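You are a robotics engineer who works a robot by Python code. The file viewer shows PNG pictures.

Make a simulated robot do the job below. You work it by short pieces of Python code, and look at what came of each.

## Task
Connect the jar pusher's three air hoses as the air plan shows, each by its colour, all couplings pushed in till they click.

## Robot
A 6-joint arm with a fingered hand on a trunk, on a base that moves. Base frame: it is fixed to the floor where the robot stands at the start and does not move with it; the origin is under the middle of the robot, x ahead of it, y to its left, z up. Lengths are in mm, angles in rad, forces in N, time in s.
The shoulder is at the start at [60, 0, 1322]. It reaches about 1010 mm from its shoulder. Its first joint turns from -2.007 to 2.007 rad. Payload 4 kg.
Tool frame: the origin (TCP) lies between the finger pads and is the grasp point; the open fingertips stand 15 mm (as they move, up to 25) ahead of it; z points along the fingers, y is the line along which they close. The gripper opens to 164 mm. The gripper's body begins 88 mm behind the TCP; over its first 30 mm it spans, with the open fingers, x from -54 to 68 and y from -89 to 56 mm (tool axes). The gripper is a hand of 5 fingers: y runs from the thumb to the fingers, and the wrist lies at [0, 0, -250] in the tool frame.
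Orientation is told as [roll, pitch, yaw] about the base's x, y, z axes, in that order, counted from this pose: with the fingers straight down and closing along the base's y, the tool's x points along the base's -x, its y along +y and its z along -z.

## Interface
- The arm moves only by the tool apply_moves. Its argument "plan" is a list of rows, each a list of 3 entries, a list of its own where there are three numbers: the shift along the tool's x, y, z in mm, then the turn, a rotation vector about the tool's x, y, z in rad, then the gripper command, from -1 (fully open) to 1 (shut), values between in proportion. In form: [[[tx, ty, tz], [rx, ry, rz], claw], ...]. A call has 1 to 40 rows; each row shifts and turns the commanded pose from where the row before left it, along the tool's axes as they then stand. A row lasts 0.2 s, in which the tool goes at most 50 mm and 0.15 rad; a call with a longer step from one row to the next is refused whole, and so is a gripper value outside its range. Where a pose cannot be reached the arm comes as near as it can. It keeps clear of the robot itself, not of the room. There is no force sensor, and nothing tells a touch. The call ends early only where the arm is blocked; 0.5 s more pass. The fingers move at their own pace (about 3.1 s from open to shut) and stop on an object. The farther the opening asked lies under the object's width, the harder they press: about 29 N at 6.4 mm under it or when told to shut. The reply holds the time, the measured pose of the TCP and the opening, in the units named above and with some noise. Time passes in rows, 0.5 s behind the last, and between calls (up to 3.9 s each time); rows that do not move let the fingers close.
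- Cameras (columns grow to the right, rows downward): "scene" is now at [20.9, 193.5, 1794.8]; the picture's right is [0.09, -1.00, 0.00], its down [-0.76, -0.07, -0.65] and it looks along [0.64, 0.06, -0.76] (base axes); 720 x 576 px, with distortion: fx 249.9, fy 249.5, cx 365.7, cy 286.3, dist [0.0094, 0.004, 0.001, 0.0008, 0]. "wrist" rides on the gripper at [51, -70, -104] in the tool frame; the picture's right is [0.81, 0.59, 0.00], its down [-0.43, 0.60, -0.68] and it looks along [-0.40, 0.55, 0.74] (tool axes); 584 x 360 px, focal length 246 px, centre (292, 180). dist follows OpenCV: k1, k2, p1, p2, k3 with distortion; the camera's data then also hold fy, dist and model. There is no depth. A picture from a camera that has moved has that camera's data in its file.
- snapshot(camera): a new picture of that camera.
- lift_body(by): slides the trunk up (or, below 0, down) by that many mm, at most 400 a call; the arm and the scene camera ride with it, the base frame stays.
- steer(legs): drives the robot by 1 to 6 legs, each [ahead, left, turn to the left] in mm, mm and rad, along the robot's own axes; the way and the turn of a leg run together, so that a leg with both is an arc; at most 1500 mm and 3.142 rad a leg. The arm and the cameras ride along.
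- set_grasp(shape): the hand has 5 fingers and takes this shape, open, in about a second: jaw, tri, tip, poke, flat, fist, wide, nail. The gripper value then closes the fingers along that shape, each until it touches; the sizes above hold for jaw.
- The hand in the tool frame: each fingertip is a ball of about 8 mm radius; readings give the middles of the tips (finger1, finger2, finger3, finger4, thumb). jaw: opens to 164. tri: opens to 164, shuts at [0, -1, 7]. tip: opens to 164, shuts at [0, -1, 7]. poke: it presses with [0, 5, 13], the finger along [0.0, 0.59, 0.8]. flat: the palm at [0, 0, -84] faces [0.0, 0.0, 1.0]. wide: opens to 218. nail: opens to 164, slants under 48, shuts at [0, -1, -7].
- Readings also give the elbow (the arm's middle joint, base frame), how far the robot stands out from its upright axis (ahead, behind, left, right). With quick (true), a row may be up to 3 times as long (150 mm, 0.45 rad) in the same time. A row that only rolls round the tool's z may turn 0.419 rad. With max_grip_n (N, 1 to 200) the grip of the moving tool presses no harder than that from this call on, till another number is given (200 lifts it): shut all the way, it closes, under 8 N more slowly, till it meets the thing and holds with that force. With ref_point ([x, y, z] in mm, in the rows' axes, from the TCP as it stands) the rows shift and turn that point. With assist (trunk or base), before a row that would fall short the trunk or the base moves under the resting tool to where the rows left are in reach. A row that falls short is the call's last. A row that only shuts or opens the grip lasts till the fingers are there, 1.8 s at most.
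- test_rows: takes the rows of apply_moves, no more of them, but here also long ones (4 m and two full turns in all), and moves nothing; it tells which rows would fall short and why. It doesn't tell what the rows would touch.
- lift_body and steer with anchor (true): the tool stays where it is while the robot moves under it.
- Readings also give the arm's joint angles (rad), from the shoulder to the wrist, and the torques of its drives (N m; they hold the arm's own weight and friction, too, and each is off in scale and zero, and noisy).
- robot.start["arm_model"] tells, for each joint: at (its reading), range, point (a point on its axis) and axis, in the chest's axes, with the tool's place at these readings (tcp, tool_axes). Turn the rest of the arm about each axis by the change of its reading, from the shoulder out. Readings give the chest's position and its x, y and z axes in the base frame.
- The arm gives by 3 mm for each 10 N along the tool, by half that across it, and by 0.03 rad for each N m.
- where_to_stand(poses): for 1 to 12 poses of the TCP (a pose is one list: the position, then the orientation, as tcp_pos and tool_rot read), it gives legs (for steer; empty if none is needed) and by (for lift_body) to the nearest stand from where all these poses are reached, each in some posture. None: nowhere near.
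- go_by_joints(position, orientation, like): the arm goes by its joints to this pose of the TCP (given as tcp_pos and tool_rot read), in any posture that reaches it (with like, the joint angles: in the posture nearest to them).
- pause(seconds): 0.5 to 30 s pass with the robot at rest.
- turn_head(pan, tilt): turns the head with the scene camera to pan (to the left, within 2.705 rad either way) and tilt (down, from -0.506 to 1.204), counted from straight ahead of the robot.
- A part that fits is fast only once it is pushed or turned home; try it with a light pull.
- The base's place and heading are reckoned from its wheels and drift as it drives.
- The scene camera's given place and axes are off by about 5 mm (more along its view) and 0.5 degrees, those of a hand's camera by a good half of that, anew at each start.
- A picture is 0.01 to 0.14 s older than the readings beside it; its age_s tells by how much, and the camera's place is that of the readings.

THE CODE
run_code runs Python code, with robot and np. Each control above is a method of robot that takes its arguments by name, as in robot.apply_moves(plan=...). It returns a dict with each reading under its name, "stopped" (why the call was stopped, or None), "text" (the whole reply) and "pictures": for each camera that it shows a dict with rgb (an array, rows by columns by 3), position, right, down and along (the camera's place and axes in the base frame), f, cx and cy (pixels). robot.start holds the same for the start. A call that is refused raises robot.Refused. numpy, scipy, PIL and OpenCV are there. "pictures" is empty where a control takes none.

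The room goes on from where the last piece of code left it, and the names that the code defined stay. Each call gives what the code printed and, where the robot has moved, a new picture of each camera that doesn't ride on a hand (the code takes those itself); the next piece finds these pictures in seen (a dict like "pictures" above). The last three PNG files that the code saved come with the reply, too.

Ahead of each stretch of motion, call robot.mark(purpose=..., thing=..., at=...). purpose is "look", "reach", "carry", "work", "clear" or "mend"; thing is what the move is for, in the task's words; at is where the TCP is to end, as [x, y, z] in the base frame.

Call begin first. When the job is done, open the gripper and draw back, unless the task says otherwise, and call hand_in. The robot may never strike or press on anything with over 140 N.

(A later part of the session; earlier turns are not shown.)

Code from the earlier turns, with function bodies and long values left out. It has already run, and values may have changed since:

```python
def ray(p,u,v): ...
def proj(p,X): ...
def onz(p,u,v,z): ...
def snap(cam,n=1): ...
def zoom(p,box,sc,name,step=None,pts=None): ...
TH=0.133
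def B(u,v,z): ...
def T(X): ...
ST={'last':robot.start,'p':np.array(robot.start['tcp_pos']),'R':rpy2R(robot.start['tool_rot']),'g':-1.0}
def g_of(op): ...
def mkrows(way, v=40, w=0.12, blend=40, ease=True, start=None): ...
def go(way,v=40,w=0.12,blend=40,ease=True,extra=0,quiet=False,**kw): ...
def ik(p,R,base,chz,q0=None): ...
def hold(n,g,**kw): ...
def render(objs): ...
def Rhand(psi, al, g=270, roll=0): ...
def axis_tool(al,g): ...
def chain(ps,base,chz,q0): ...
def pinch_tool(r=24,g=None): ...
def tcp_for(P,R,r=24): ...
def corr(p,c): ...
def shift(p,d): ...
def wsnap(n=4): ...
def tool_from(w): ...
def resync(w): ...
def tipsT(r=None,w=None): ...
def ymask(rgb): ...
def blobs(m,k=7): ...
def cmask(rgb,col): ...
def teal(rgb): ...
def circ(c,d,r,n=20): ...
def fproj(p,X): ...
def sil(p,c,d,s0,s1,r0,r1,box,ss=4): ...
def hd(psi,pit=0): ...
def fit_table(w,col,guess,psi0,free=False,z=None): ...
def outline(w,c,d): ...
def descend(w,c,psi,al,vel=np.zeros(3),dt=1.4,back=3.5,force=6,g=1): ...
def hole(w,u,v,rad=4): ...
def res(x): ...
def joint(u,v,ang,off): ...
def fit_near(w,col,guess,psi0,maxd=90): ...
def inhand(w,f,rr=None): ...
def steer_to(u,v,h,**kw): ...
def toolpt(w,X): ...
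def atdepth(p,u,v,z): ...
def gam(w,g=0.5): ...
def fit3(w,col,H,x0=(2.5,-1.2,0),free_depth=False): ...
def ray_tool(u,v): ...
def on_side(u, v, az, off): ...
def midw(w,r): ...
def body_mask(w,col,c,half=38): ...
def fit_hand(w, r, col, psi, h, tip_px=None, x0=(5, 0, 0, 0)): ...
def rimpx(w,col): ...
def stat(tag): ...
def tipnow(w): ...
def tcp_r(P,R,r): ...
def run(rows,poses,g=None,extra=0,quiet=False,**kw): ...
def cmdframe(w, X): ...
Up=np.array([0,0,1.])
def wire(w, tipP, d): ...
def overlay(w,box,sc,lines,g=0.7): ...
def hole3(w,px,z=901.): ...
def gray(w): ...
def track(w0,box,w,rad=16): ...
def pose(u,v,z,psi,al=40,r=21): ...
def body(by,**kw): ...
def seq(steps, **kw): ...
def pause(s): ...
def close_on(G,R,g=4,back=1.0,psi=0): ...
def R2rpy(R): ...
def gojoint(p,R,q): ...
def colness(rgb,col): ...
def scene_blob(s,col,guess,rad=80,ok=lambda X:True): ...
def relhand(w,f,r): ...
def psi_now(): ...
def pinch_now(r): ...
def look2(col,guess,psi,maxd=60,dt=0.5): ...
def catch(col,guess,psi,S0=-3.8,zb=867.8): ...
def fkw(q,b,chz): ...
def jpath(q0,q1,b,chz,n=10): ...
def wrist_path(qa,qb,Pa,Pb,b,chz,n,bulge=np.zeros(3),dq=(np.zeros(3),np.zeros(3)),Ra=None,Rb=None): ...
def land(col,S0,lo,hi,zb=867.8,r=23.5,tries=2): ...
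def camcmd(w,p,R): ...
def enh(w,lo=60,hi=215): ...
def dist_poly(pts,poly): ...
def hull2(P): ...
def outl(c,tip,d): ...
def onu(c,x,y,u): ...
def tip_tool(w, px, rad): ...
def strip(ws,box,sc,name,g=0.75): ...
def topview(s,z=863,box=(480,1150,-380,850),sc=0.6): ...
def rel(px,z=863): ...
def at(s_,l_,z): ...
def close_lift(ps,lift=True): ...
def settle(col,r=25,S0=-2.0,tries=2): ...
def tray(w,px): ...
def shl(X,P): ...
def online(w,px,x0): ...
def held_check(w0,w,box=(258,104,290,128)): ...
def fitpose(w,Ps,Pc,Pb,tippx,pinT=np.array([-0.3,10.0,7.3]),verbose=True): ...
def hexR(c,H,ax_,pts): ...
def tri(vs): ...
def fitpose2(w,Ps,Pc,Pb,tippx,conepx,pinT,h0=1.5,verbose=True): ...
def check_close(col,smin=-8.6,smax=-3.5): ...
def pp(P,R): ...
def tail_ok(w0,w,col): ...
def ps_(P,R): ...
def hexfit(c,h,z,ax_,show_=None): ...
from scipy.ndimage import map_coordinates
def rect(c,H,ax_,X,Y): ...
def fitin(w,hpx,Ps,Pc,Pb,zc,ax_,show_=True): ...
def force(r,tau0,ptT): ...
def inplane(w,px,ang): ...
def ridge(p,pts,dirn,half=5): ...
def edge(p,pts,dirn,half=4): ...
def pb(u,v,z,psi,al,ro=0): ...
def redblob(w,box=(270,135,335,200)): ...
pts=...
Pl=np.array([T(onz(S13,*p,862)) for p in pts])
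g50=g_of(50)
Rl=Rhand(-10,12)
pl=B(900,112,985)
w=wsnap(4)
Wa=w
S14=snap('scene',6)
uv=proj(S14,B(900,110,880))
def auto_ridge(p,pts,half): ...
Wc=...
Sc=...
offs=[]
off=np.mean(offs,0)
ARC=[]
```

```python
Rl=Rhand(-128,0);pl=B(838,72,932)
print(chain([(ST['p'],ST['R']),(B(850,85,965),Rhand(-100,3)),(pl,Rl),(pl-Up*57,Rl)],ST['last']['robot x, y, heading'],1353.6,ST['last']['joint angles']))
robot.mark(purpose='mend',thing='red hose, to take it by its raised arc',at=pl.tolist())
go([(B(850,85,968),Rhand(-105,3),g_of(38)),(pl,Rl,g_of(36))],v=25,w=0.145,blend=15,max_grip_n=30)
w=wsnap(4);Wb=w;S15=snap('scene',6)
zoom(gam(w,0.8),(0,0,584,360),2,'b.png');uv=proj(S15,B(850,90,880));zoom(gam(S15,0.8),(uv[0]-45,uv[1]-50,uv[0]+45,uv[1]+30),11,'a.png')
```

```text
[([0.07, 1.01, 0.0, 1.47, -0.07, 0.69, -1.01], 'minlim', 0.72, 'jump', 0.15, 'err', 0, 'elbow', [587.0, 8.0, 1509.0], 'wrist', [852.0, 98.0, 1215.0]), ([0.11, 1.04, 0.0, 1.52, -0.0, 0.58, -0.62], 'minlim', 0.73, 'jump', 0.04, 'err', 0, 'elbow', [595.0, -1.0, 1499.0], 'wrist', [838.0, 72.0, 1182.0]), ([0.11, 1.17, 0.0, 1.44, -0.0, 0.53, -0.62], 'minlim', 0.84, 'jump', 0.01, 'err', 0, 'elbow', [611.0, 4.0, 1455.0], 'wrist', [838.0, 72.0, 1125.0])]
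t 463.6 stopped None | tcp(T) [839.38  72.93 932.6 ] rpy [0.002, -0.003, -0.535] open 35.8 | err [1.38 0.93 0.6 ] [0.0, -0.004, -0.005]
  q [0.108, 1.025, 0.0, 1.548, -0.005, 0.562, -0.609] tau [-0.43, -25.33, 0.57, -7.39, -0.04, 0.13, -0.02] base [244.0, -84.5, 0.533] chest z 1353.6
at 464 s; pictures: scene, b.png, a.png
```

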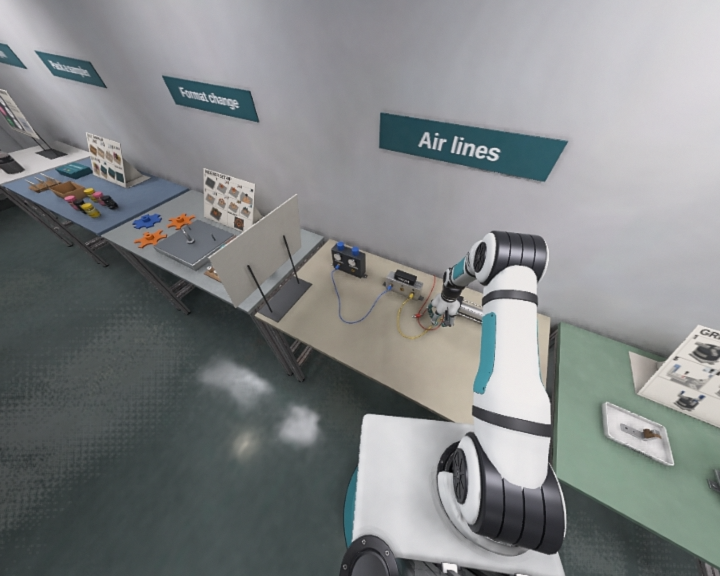

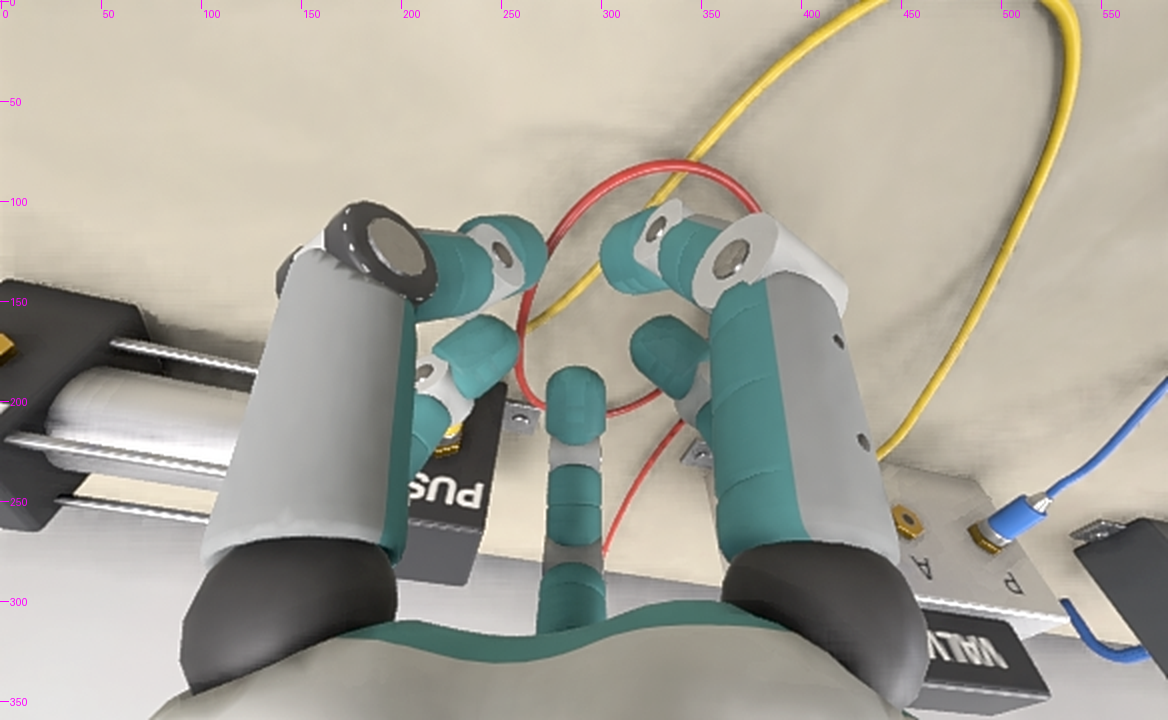

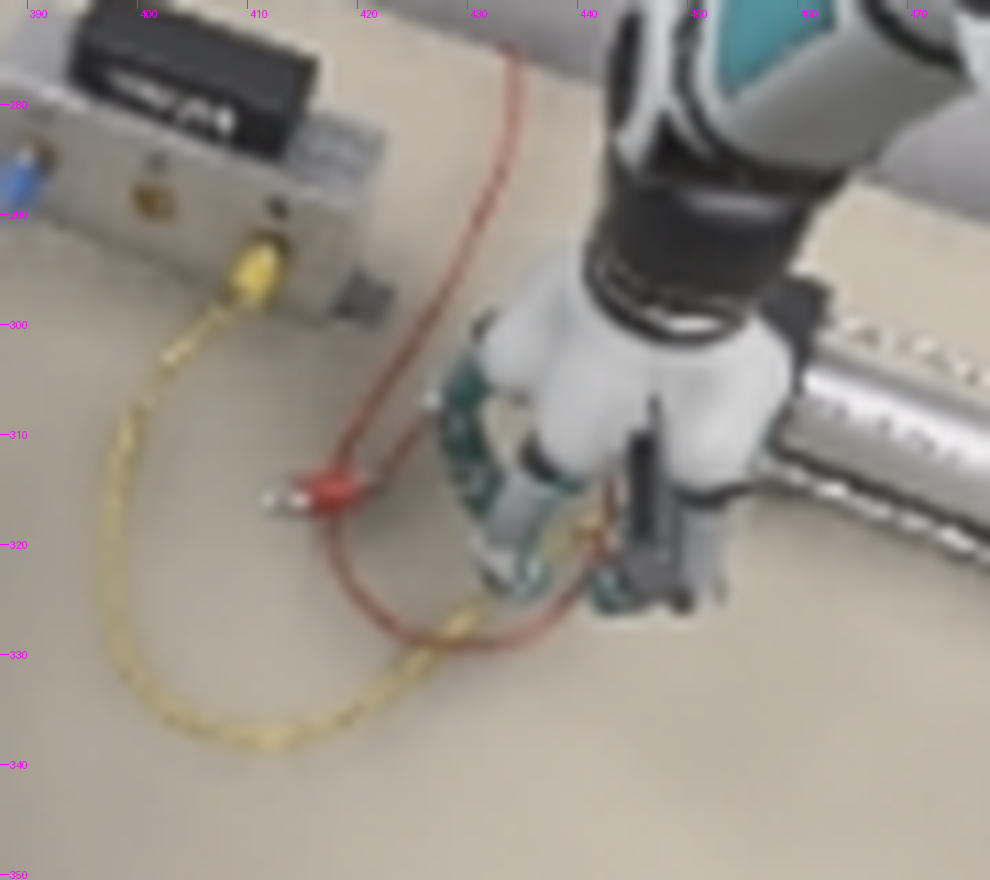

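```python
def width(p,q,t,col,half=6):
    im=p['rgb'].astype(float);n=np.array([-t[1],t[0]]);s=np.arange(-half,half+.01,.2)
    pr=np.mean([np.stack([map_coordinates(im[...,c],[q[1]+s*n[1]+k*t[1],q[0]+s*n[0]+k*t[0]],order=3) for c in range(3)],-1) for k in (-2,-1,0,1,2)],0)
    ch=pr[:,2];bg=np.interp(s,[-half,half],[ch[:5].mean(),ch[-5:].mean()]);d=bg-ch;th=0.5*np.percentile(d[d>0.5*d.max()],50);idx=np.nonzero(d>th)[0]
    a,b_=idx[0],idx[-1];xa=s[a]-0.2*(d[a]-th)/(d[a]-d[a-1]);xb=s[b_]+0.2*(d[b_]-th)/(d[b_]-d[min(b_+1,len(s)-1)]+1e-9)
    return xb-xa,q+n*(xa+xb)/2,n
def depths(p,pts,col,D=None,z=None):
    pts=np.array(pts,float);tg=np.gradient(pts,axis=0);tg/=np.linalg.norm(tg,axis=1)[:,None];out=[]
    for q,t in zip(pts,tg):
        wd,c,n=width(p,q,t,col);d1=ray(p,*(c-n*wd/2))[1];d2=ray(p,*(c+n*wd/2))[1];o,d0=ray(p,*c);d3=ray(p,*(c+t))[1];u_=lambda v:v/np.linalg.norm(v)
        nn=u_(np.cross(d0,d3));ang=abs((u_(d2)-u_(d1))@nn)
        if z: out.append(round(float(ang*np.linalg.norm(onz(p,*c,z)-o)),2))
        else: out.append(o+u_(d0)*D/ang)
    return out
print('yellow dia on bench',depths(Wb,[(385,36),(398,25),(412,15),(425,7)],'y',z=861.5),depths(Wb,[(536,40),(531,62),(524,82)],'y',z=861.5))
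print('red dia on bench',depths(Wa,[(150,25),(170,42),(190,59),(210,77)],'r',z=861.5),depths(Wa,[(271.5,113),(268,96),(271.4,78),(280.6,67)],'r',z=861.8))
Dr=np.mean(depths(Wa,[(150,25),(170,42),(190,59),(210,77)],'r',z=861.5));Dy=np.mean(depths(Wb,[(385,36),(398,25),(412,15),(425,7)],'y',z=861.5))
rp=[(260,183),(260.5,166),(264,150),(277,119),(285,107),(296,96),(308,88),(322,83),(336,81.5),(358,86),(368,93),(375,101)]
print('red',[T(x).round().tolist() for x in depths(Wb,rp,'r',Dr)])
yp=[(270,160),(280,153),(290,144),(297,137),(328,99),(335,92),(352,72),(362,60),(375,45)]
print('yellow',[T(x).round().tolist() for x in depths(Wb,yp,'y',Dy)])
print('Wa red',[T(x).round().tolist() for x in depths(Wa,[(295,61),(312,62.6),(329.6,70.7),(340,77.5),(348,83.3),(358,91.5)],'r',Dr)])
print(T(Wb['position']).round(),T(Wa['position']).round())
zoom(gam(Wb,0.8),(240,55,400,215),6,'a.png')
```

```text
yellow dia on bench [3.07, 4.34, 2.95, 4.37] [2.41, 2.54, 2.62]
red dia on bench [3.78, 3.6, 3.7, 3.79] [4.53, 4.64, 3.98, 4.21]
red [[907.0, 65.0, 876.0], [895.0, 63.0, 868.0], [860.0, 60.0, 891.0], [836.0, 64.0, 886.0], [830.0, 69.0, 879.0], [820.0, 73.0, 881.0], [815.0, 80.0, 875.0], [809.0, 87.0, 876.0], [862.0, 144.0, 694.0], [808.0, 114.0, 865.0], [811.0, 124.0, 862.0], [815.0, 132.0, 862.0]]
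yellow [[883.0, 69.0, 870.0], [865.0, 73.0, 881.0], [836.0, 73.0, 911.0], [832.0, 76.0, 909.0], [806.0, 87.0, 905.0], [805.0, 91.0, 895.0], [789.0, 92.0, 908.0], [787.0, 101.0, 888.0], [808.0, 173.0, 690.0]]
Wa red [[937.0, 85.0, 894.0], [927.0, 78.0, 874.0], [912.0, 72.0, 873.0], [903.0, 68.0, 884.0], [895.0, 67.0, 883.0], [857.0, 71.0, 770.0]]
[ 755.   52. 1033.] [ 937.   52. 1100.]
at 464 s; pictures: a.png
```

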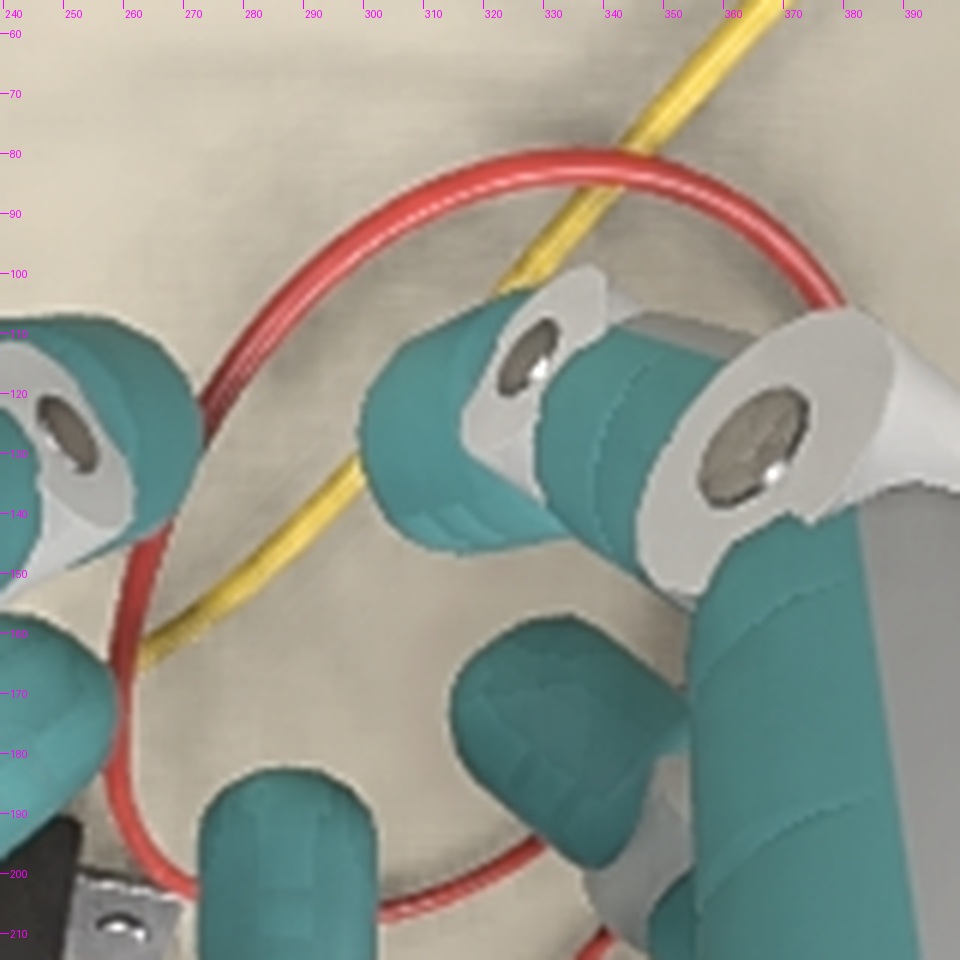

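```python
cb=camcmd(Wb,ST['p'],ST['R'])
RB=auto_ridge(Wb,[(264,150),(277,119),(285,107),(296,96),(308,88),(322,83),(336,81.5)],6)
print([T(onz(cb,*q,878)).round(1).tolist()[:2] for q in RB]);print([T(onz(cb,*q,z)).round(1).tolist()[:2] for q,z in [((270,160),878),((280,153),875),((290,144),872),((297,137),870),((328,99),864),((335,92),863)]])
apx=onz(cb,*RB[2],878);tg=T(onz(cb,*RB[3],878)-onz(cb,*RB[1],878));psH=float(np.degrees(np.arctan2(tg[1],tg[0])))+90-360;print(T(apx),psH)
R=Rhand(psH,0);g28=g_of(28);pG=apx-R@np.array([0,4.5,0]);pG[2]=875.3
robot.mark(purpose='reach',thing='red hose, raised arc',at=pG.tolist())
go([(pG+Up*23,R,g28)],v=16,w=0.1,max_grip_n=7)
w=wsnap(3);Wb2=w;print(np.round(ST['last']['fingertips'],1).tolist())
zoom(gam(w,0.8),(220,85,380,235),6,'a.png',pts=np.vstack([fproj(camcmd(w,ST['p'],ST['R']),onz(cb,*q,878)) for q in RB]))
```

```text
[[867.0, 60.9], [838.6, 64.7], [828.7, 68.3], [819.4, 73.2], [812.2, 78.8], [806.5, 86.0], [803.2, 94.0]]
[[875.4, 68.3], [868.5, 74.6], [860.0, 80.4], [853.5, 84.1], [820.2, 97.1], [814.4, 100.2]]
[828.72  68.35 878.  ] -113.70778119123597
t 465.0 stopped None | tcp(T) [826.32  65.   897.9 ] rpy [-0.002, -0.004, -0.286] open 28.7 | err [-0.59  0.77 -0.4 ] [-0.003, -0.003, -0.005]
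  q [0.115, 1.082, 0.0, 1.555, -0.009, 0.501, -0.866] tau [-0.55, -25.39, 0.37, -6.37, 0.0, 0.04, -0.04] base [244.0, -84.5, 0.533] chest z 1353.6
[[20.9, -7.0, 5.7], [11.9, 16.9, 6.4], [-12.7, 18.4, 5.8], [-20.5, -7.2, 5.9], [0.7, -21.5, 7.6]]
at 465 s; pictures: scene, a.png
```

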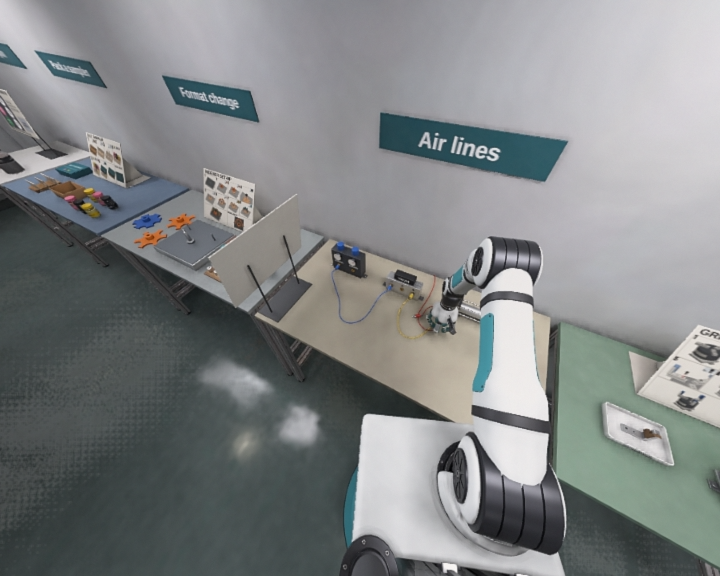

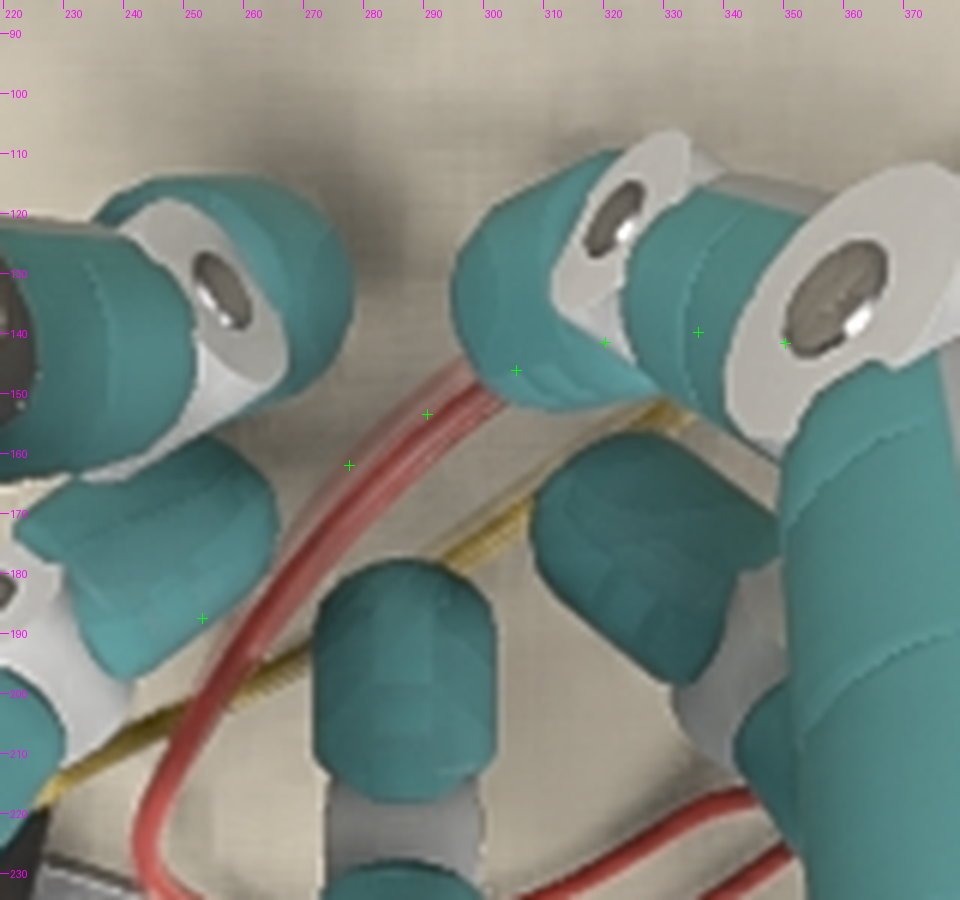

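```python
w=wsnap(4);Wb2=w
R2=auto_ridge(w,[(249,208),(256,196),(265,183),(274,172),(284,162),(294,153)],6)
for z in (872,876,880,884,888):
    P_=np.array([fproj(w,onz(Wb,*q,z))[0] for q in RB]);print(z,np.round(dist_poly(R2[1:],P_),1) if False else [round(float(min(np.linalg.norm(a+(b_-a)*np.clip((q-a)@(b_-a)/((b_-a)@(b_-a)),0,1)-q) for a,b_ in zip(P_[:-1],P_[1:]))),1) for q in R2])
pm,Rm=tool_from(w)
for z in (876,882): print(z,[(Rm.T@(onz(w,*q,z)-pm)).round(1).tolist()[:2] for q in R2])
print('yellow',[(Rm.T@(onz(w,*q,z)-pm)).round(1).tolist()[:2] for q,z in [((240,208),880),((265,196),876),((300,173),870),((330,154),865)]])
zoom(gam(w,0.8),(220,85,380,235),6,'a.png',pts=R2)
```

```text
872 [24.5, 13.7, 9.4, 8.3, 7.6, 5.4]
876 [23.5, 12.3, 8.0, 6.9, 6.0, 3.8]
880 [22.4, 10.9, 6.5, 5.3, 4.4, 2.1]
884 [21.3, 9.4, 4.9, 3.7, 2.6, 0.4]
888 [20.3, 7.8, 3.2, 1.9, 0.8, 1.5]
876 [[-57.7, 31.6], [-44.3, 25.4], [-30.6, 18.8], [-19.3, 14.4], [-8.8, 11.0], [0.6, 8.8]]
882 [[-52.4, 26.8], [-39.6, 20.9], [-26.6, 14.6], [-15.9, 10.5], [-5.9, 7.2], [3.1, 5.1]]
yellow [[-59.9, 23.1], [-39.2, 26.8], [-8.4, 27.4], [15.7, 28.6]]
at 465 s; pictures: a.png
```

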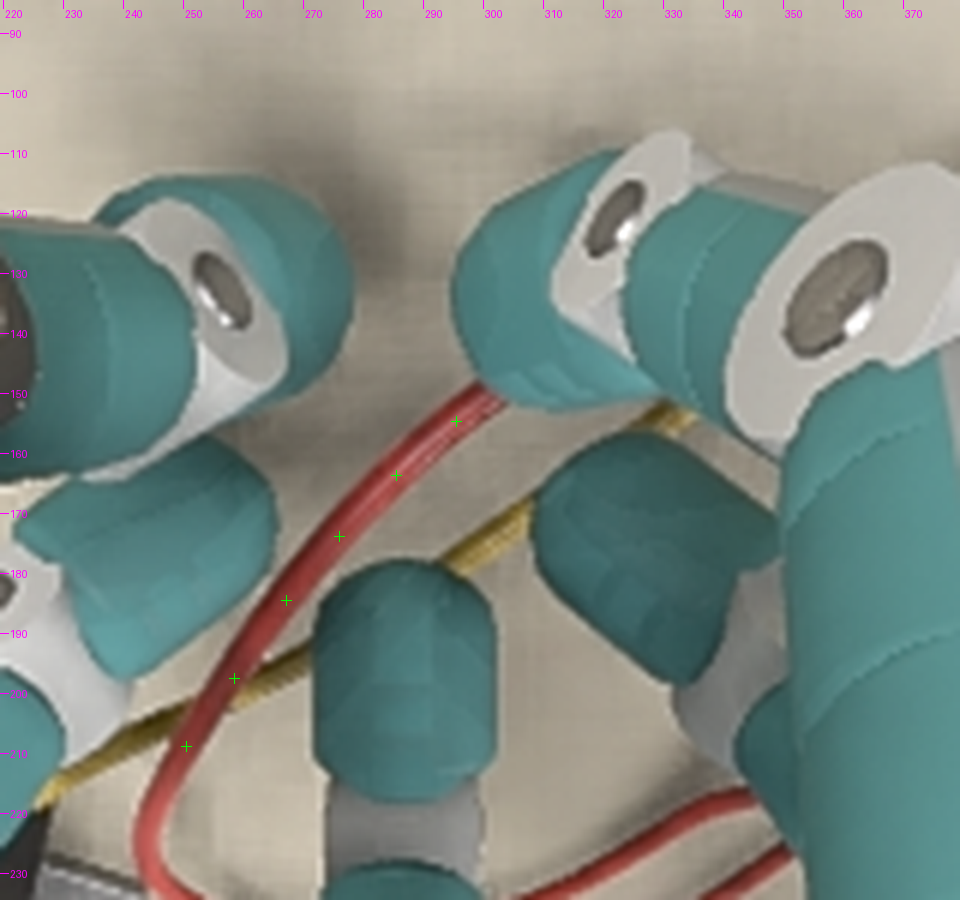

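```python
R=ST['R'];pG=ST['p']+R@np.array([0,1.5,0]);pG[2]=877.3
go([(pG+Up*16,R,None),(pG,R,None)],v=8,blend=2,ease=False,max_grip_n=12,quiet=True)
W1=wsnap(1)
r=hold(3,1.0,max_grip_n=12);W2=wsnap(2);print(np.round(r['fingertips'],1).tolist())
strip([W1,W2],(210,90,380,260),4,'a.png',0.8)
```

```text
t 468.1 stopped None | tcp(T) [830.57  65.84 879.3 ] rpy [-0.001, -0.005, -0.286] open 0.0 | err [3.05 0.24 2.  ] [-0.002, -0.005, -0.005]
  q [0.115, 1.134, 0.0, 1.51, -0.005, 0.492, -0.866] tau [0.27, -20.87, 0.67, -4.46, -0.15, 0.32, -0.05] base [244.0, -84.4, 0.533] chest z 1353.6
[[6.3, -4.1, 10.7], [4.8, 5.0, 10.8], [-4.0, 6.9, 11.3], [-8.0, -3.5, 11.4], [-0.2, -7.9, 9.0]]
at 468 s; pictures: scene, a.png
```

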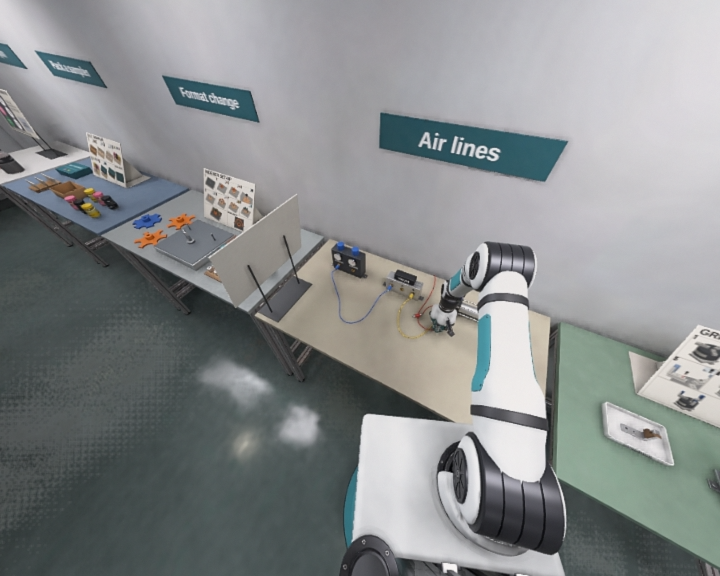

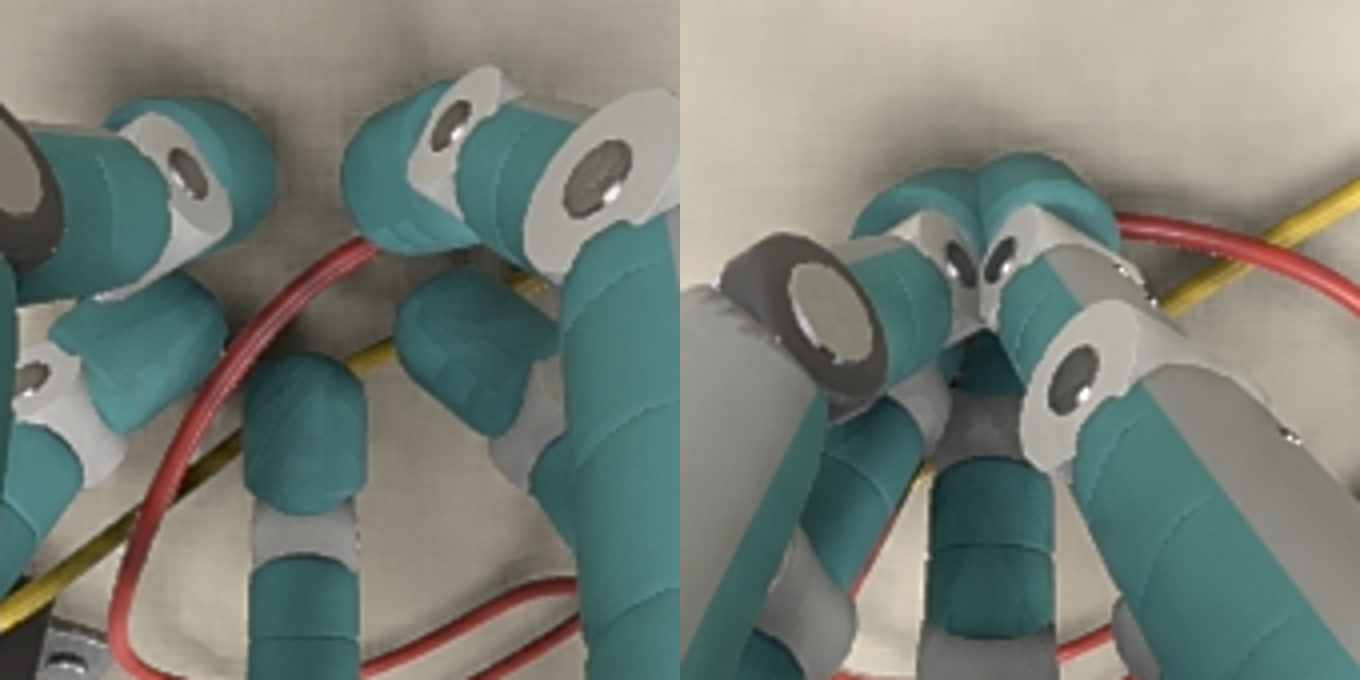

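```python
def tp(u,v,z,psi,al): return (B(u,v,z),Rhand(psi,al),None)
b0=ST['last']['robot x, y, heading']
wayA=[tp(830,70,905,-114,0),tp(835,80,970,-122,-5)]
wayB=[tp(870,120,1230,-155,-35),tp(955,160,1345,-168,-55),tp(975,165,1425,-170,-62)]
wayC=[tp(730,165,1415,-165,-50),tp(670,120,1260,-160,-25),tp(800,-130,1160,-170,-15),tp(620,-190,900,-175,0)]
for o in chain([(ST['p'],ST['R'])]+[(a,b_) for a,b_,_ in wayA+wayB+wayC],b0,1353.6,ST['last']['joint angles']): print(o)
robot.mark(purpose='mend',thing='red hose, lifting its far coupling out of the gap',at=wayB[-1][0].tolist())
go(wayA,v=16,w=0.08,blend=10,max_grip_n=15)
w=wsnap(2);zoom(gam(w,0.8),(120,40,460,320),3.4,'b.png');print(np.round(ST['last']['fingertips'],1).tolist())
S16=snap('scene',4);uv=proj(S16,B(880,110,900));zoom(gam(S16,0.8),(uv[0]-45,uv[1]-50,uv[0]+45,uv[1]+35),11,'a.png')
```

```text
([0.11, 1.09, 0.0, 1.52, -0.0, 0.53, -0.86], 'minlim', 0.88, 'jump', 0.01, 'err', 0, 'elbow', [602.0, 1.0, 1484.0], 'wrist', [830.0, 70.0, 1155.0])
([0.12, 0.93, 0.0, 1.63, 0.12, 0.52, -0.83], 'minlim', 0.88, 'jump', 0.02, 'err', 0, 'elbow', [578.0, -9.0, 1535.0], 'wrist', [823.0, 62.0, 1219.0])
([0.08, 0.33, 0.0, 1.97, 0.27, 0.24, -0.35], 'minlim', 0.6, 'jump', 0.11, 'err', 0, 'elbow', [429.0, -45.0, 1675.0], 'wrist', [740.0, 59.0, 1435.0])
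([-0.02, 0.34, 0.0, 1.8, -1.29, 0.18, 1.41], 'minlim', 0.61, 'jump', 0.22, 'err', 0, 'elbow', [425.0, -31.0, 1674.0], 'wrist', [755.0, 117.0, 1488.0])
([-0.04, 0.29, 0.0, 1.72, -1.32, 0.24, 1.44], 'minlim', 0.61, 'jump', 0.01, 'err', 0, 'elbow', [411.0, -35.0, 1680.0], 'wrist', [758.0, 127.0, 1542.0])
([-0.28, -0.25, 0.0, 2.25, -0.8, 0.45, 1.02], 'minlim', 0.06, 'jump', 0.06, 'err', 0, 'elbow', [245.0, -126.0, 1705.0], 'wrist', [545.0, 115.0, 1576.0])
([-0.16, -0.12, 0.0, 2.37, -0.19, 0.47, 0.36], 'minlim', 0.06, 'jump', 0.07, 'err', 0, 'elbow', [282.0, -96.0, 1709.0], 'wrist', [571.0, 84.0, 1487.0])
([0.5, 0.34, 0.0, 2.07, 0.15, 0.49, -0.4], 'minlim', 0.2, 'jump', 0.1, 'err', 0, 'elbow', [437.0, -110.0, 1674.0], 'wrist', [736.0, -141.0, 1401.0])
([0.68, 0.87, 0.0, 2.24, -0.02, 0.04, -0.34], 'minlim', 0.31, 'jump', 0.13, 'err', 0, 'elbow', [568.0, -175.0, 1553.0], 'wrist', [620.0, -190.0, 1150.0])
t 470.2 stopped None | tcp(T) [835.63  81.1  970.1 ] rpy [0.09, -0.006, -0.431] open 0.0 | err [0.63 1.1  0.1 ] [-0.0, -0.007, -0.005]
  q [0.119, 0.911, 0.0, 1.656, 0.115, 0.504, -0.831] tau [-0.56, -23.89, 0.37, -7.52, 0.09, 0.09, -0.05] base [244.0, -84.5, 0.533] chest z 1353.6
[[6.6, -5.0, 10.9], [4.8, 4.4, 10.4], [-3.1, 6.8, 11.0], [-7.7, -3.0, 10.9], [0.4, -7.2, 8.3]]
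at 471 s; pictures: scene, b.png, a.png
```

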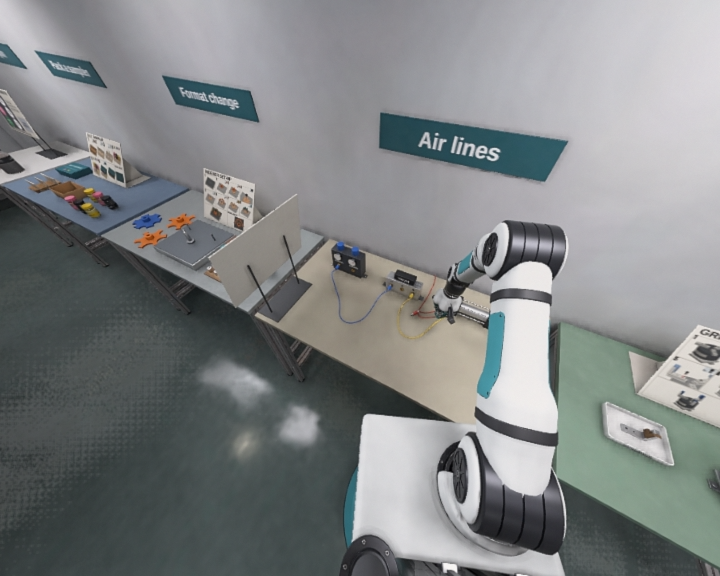

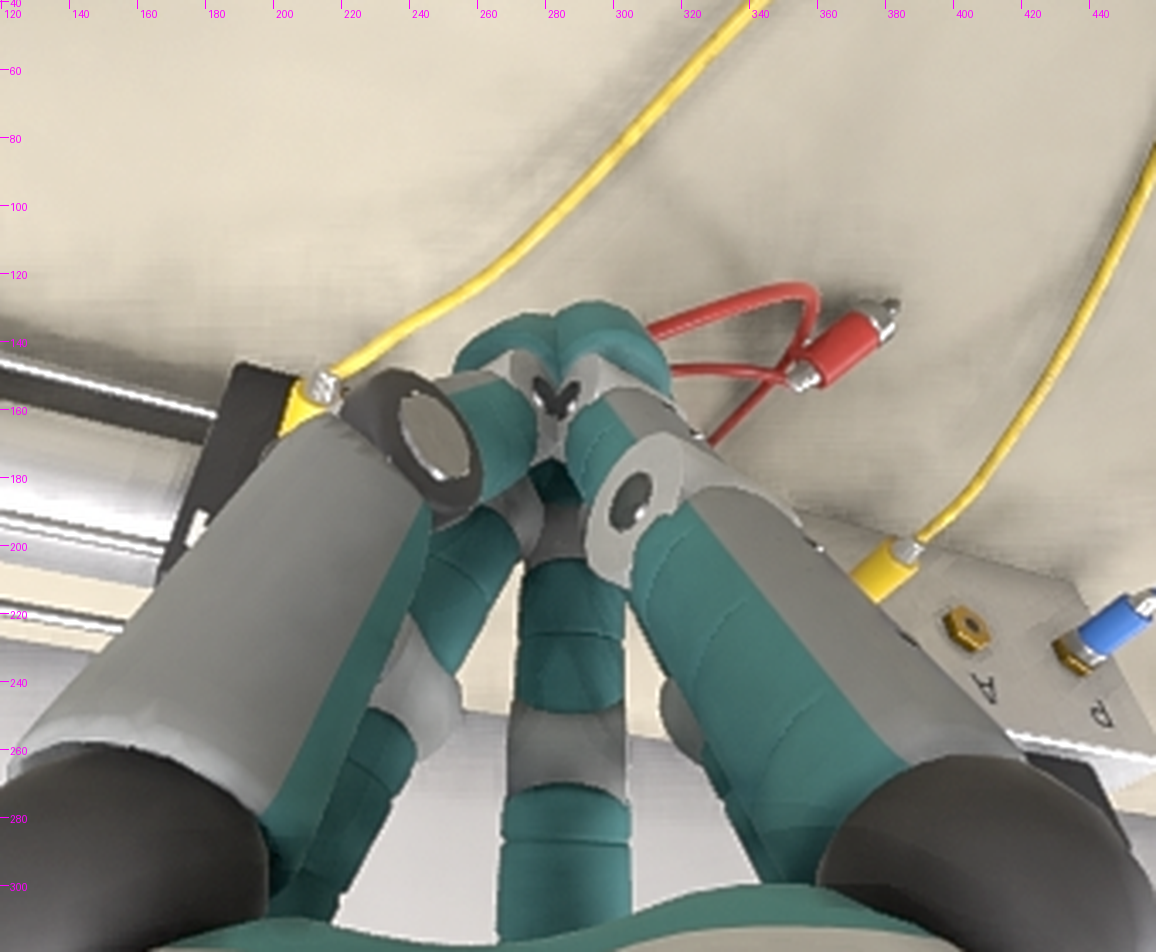

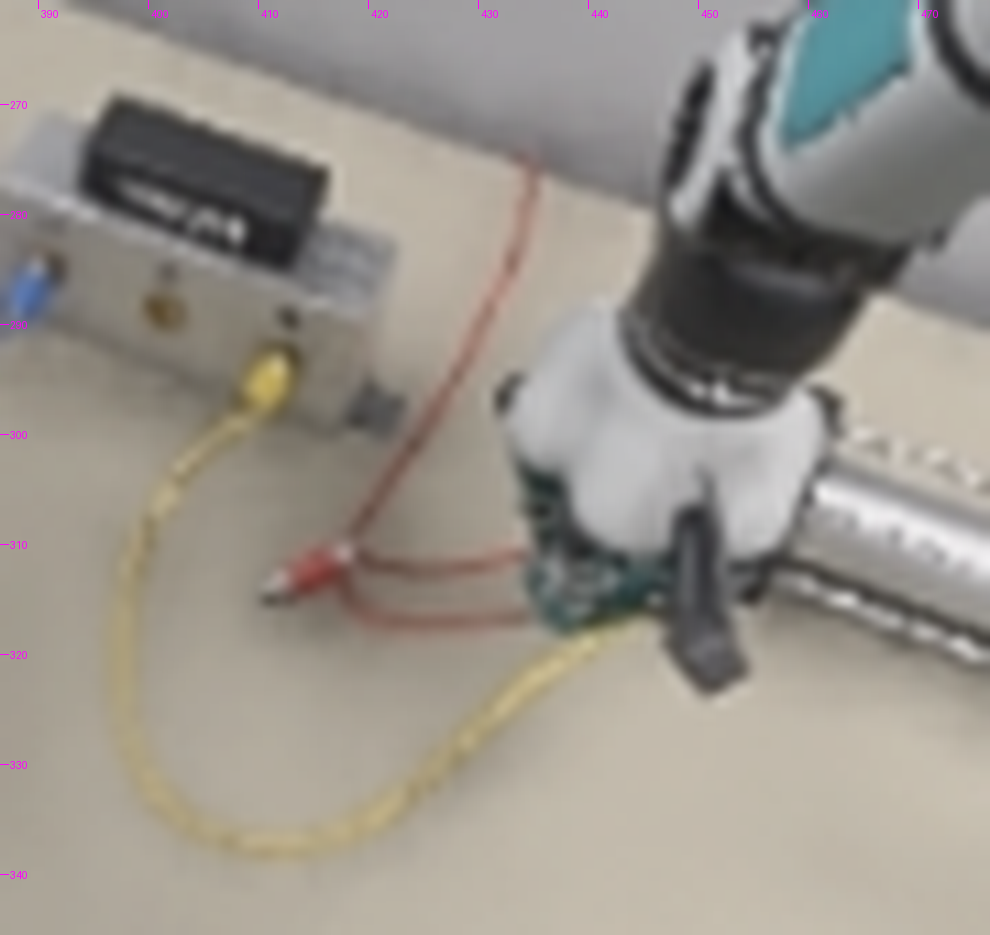

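```python
wayB=[tp(865,115,1230,-150,-20),tp(955,160,1345,-160,-36),tp(978,165,1428,-162,-42)]
wayC=[tp(740,165,1415,-162,-38),tp(680,120,1260,-160,-22),tp(800,-130,1160,-170,-8),tp(640,-190,900,-175,18)]
for o in chain([(ST['p'],ST['R'])]+[(a,b_) for a,b_,_ in wayB+wayC],b0,1353.6,ST['last']['joint angles']): print(o)
rows,poses=mkrows(wayB[:2],v=28,w=0.08,blend=60,ease=False);r2_,p2_=mkrows(wayB[2:],v=13,w=0.08,ease=False,start=poses[-1])
run(rows+r2_,poses+p2_,max_grip_n=20)
w=wsnap(1);zoom(gam(w,0.8),(0,0,584,360),2,'b.png');print(np.round(ST['last']['fingertips'],1).tolist())
S16=snap('scene',2);uv=proj(S16,B(1050,160,1050));zoom(gam(S16,0.8),(uv[0]-60,uv[1]-70,uv[0]+60,uv[1]+70),7,'a.png')
```

```text
([0.08, 0.41, 0.0, 1.76, 0.12, 0.63, -0.29], 'minlim', 0.73, 'jump', 0.06, 'err', 0, 'elbow', [453.0, -39.0, 1662.0], 'wrist', [791.0, 72.0, 1465.0])
([0.03, 0.42, 0.0, 1.53, -0.02, 0.56, 0.03], 'minlim', 0.72, 'jump', 0.03, 'err', 0, 'elbow', [453.0, -30.0, 1660.0], 'wrist', [817.0, 110.0, 1547.0])
([0.03, 0.39, 0.0, 1.41, -0.07, 0.62, 0.09], 'minlim', 0.7, 'jump', 0.01, 'err', 0, 'elbow', [443.0, -32.0, 1666.0], 'wrist', [819.0, 113.0, 1614.0])
([-0.2, -0.17, 0.0, 2.07, -0.31, 0.61, 0.48], 'minlim', 0.15, 'jump', 0.08, 'err', 0, 'elbow', [268.0, -105.0, 1708.0], 'wrist', [594.0, 117.0, 1612.0])
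([-0.13, -0.07, 0.0, 2.3, -0.14, 0.54, 0.29], 'minlim', 0.15, 'jump', 0.02, 'err', 0, 'elbow', [297.0, -87.0, 1709.0], 'wrist', [592.0, 88.0, 1492.0])
([0.49, 0.39, 0.0, 1.97, 0.06, 0.65, -0.31], 'minlim', 0.27, 'jump', 0.09, 'err', 0, 'elbow', [454.0, -109.0, 1666.0], 'wrist', [766.0, -136.0, 1408.0])
([0.6, 0.97, 0.0, 1.95, -0.18, 0.54, -0.13], 'minlim', 0.53, 'jump', 0.07, 'err', 0, 'elbow', [591.0, -157.0, 1523.0], 'wrist', [717.0, -183.0, 1138.0])
t 475.8 stopped None | tcp(T) [ 974.    164.39 1428.5 ] rpy [0.736, -0.001, -1.126] open 0.0 | err [-4.   -0.61  0.5 ] [0.0, -0.003, -0.002]
  q [0.03, 0.361, 0.0, 1.44, -0.063, 0.606, 0.093] tau [0.31, -20.85, 0.49, -12.2, 0.02, -0.76, -0.14] base [244.0, -84.5, 0.533] chest z 1353.6
[[5.5, -5.6, 10.9], [5.0, 3.0, 10.1], [-2.3, 5.9, 9.9], [-7.7, -3.0, 10.9], [0.4, -7.2, 8.3]]
at 477 s; pictures: scene, b.png, a.png
```

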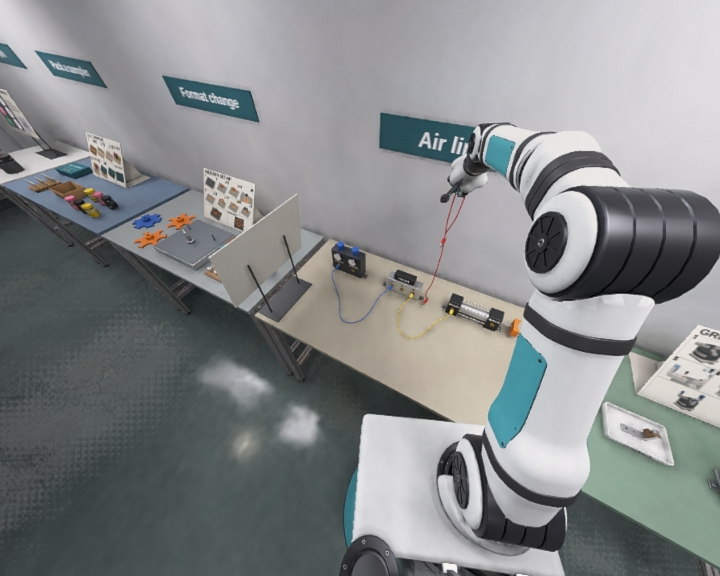

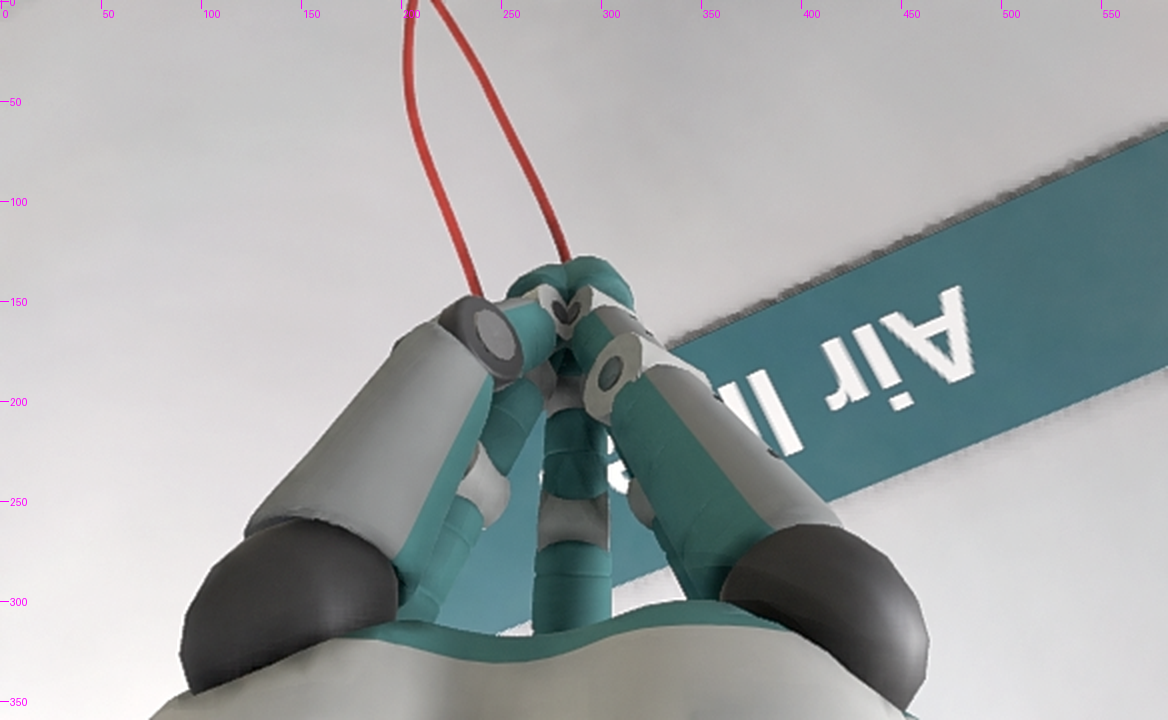

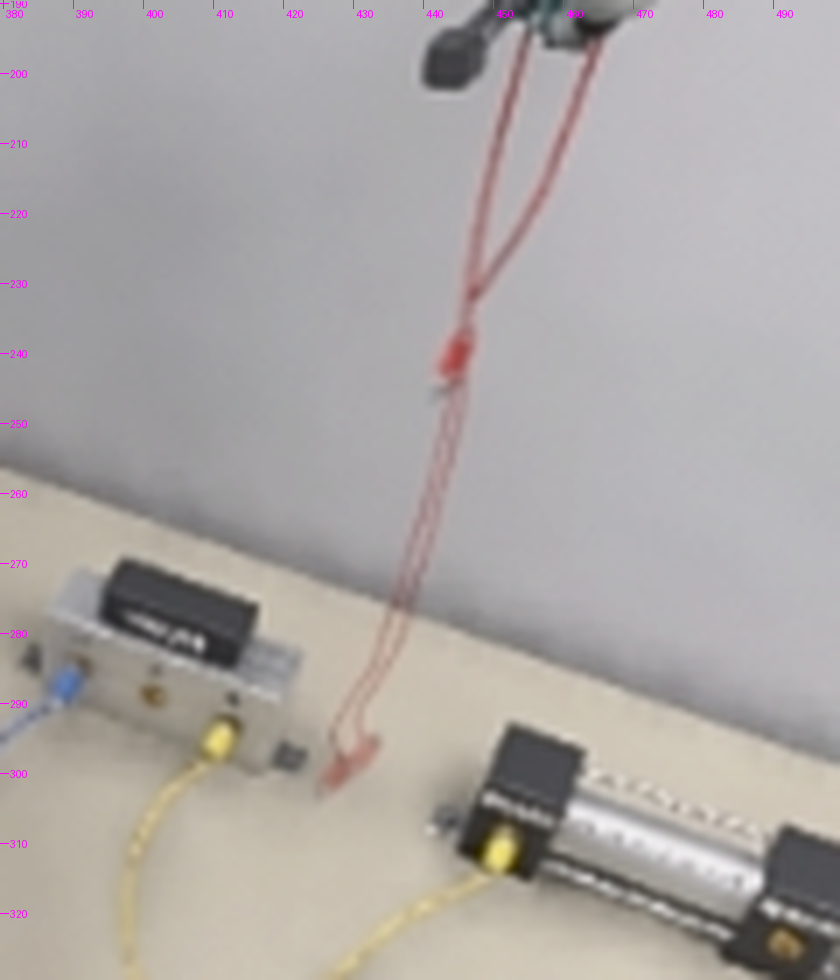

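```python
wayC=[tp(880,155,1422,-162,-40),tp(790,155,1400,-162,-38),tp(735,150,1345,-162,-32),tp(665,140,1245,-161,-20)]
robot.mark(purpose='carry',thing='red hose, laying it down in front of the ports',at=wayC[-1][0].tolist())
go(wayC,v=17,w=0.08,blend=40,max_grip_n=20)
S17=snap('scene',3);uv=proj(S17,B(820,120,900));zoom(gam(S17,0.8),(uv[0]-70,uv[1]-60,uv[0]+70,uv[1]+70),7,'a.png')
w=wsnap(1);zoom(gam(w,0.8),(0,0,584,360),2,'b.png')
```

```text
t 483.1 stopped None | tcp(T) [ 663.58  140.44 1244.5 ] rpy [0.355, -0.007, -1.11] open 0.0 | err [-1.42  0.44 -0.5 ] [-0.004, -0.008, -0.004]
  q [-0.209, -0.049, 0.0, 2.314, -0.195, 0.543, 0.426] tau [-0.3, -9.74, 0.33, -9.89, 0.05, -0.28, -0.13] base [244.0, -84.5, 0.533] chest z 1353.6
at 484 s; pictures: scene, a.png, b.png
```

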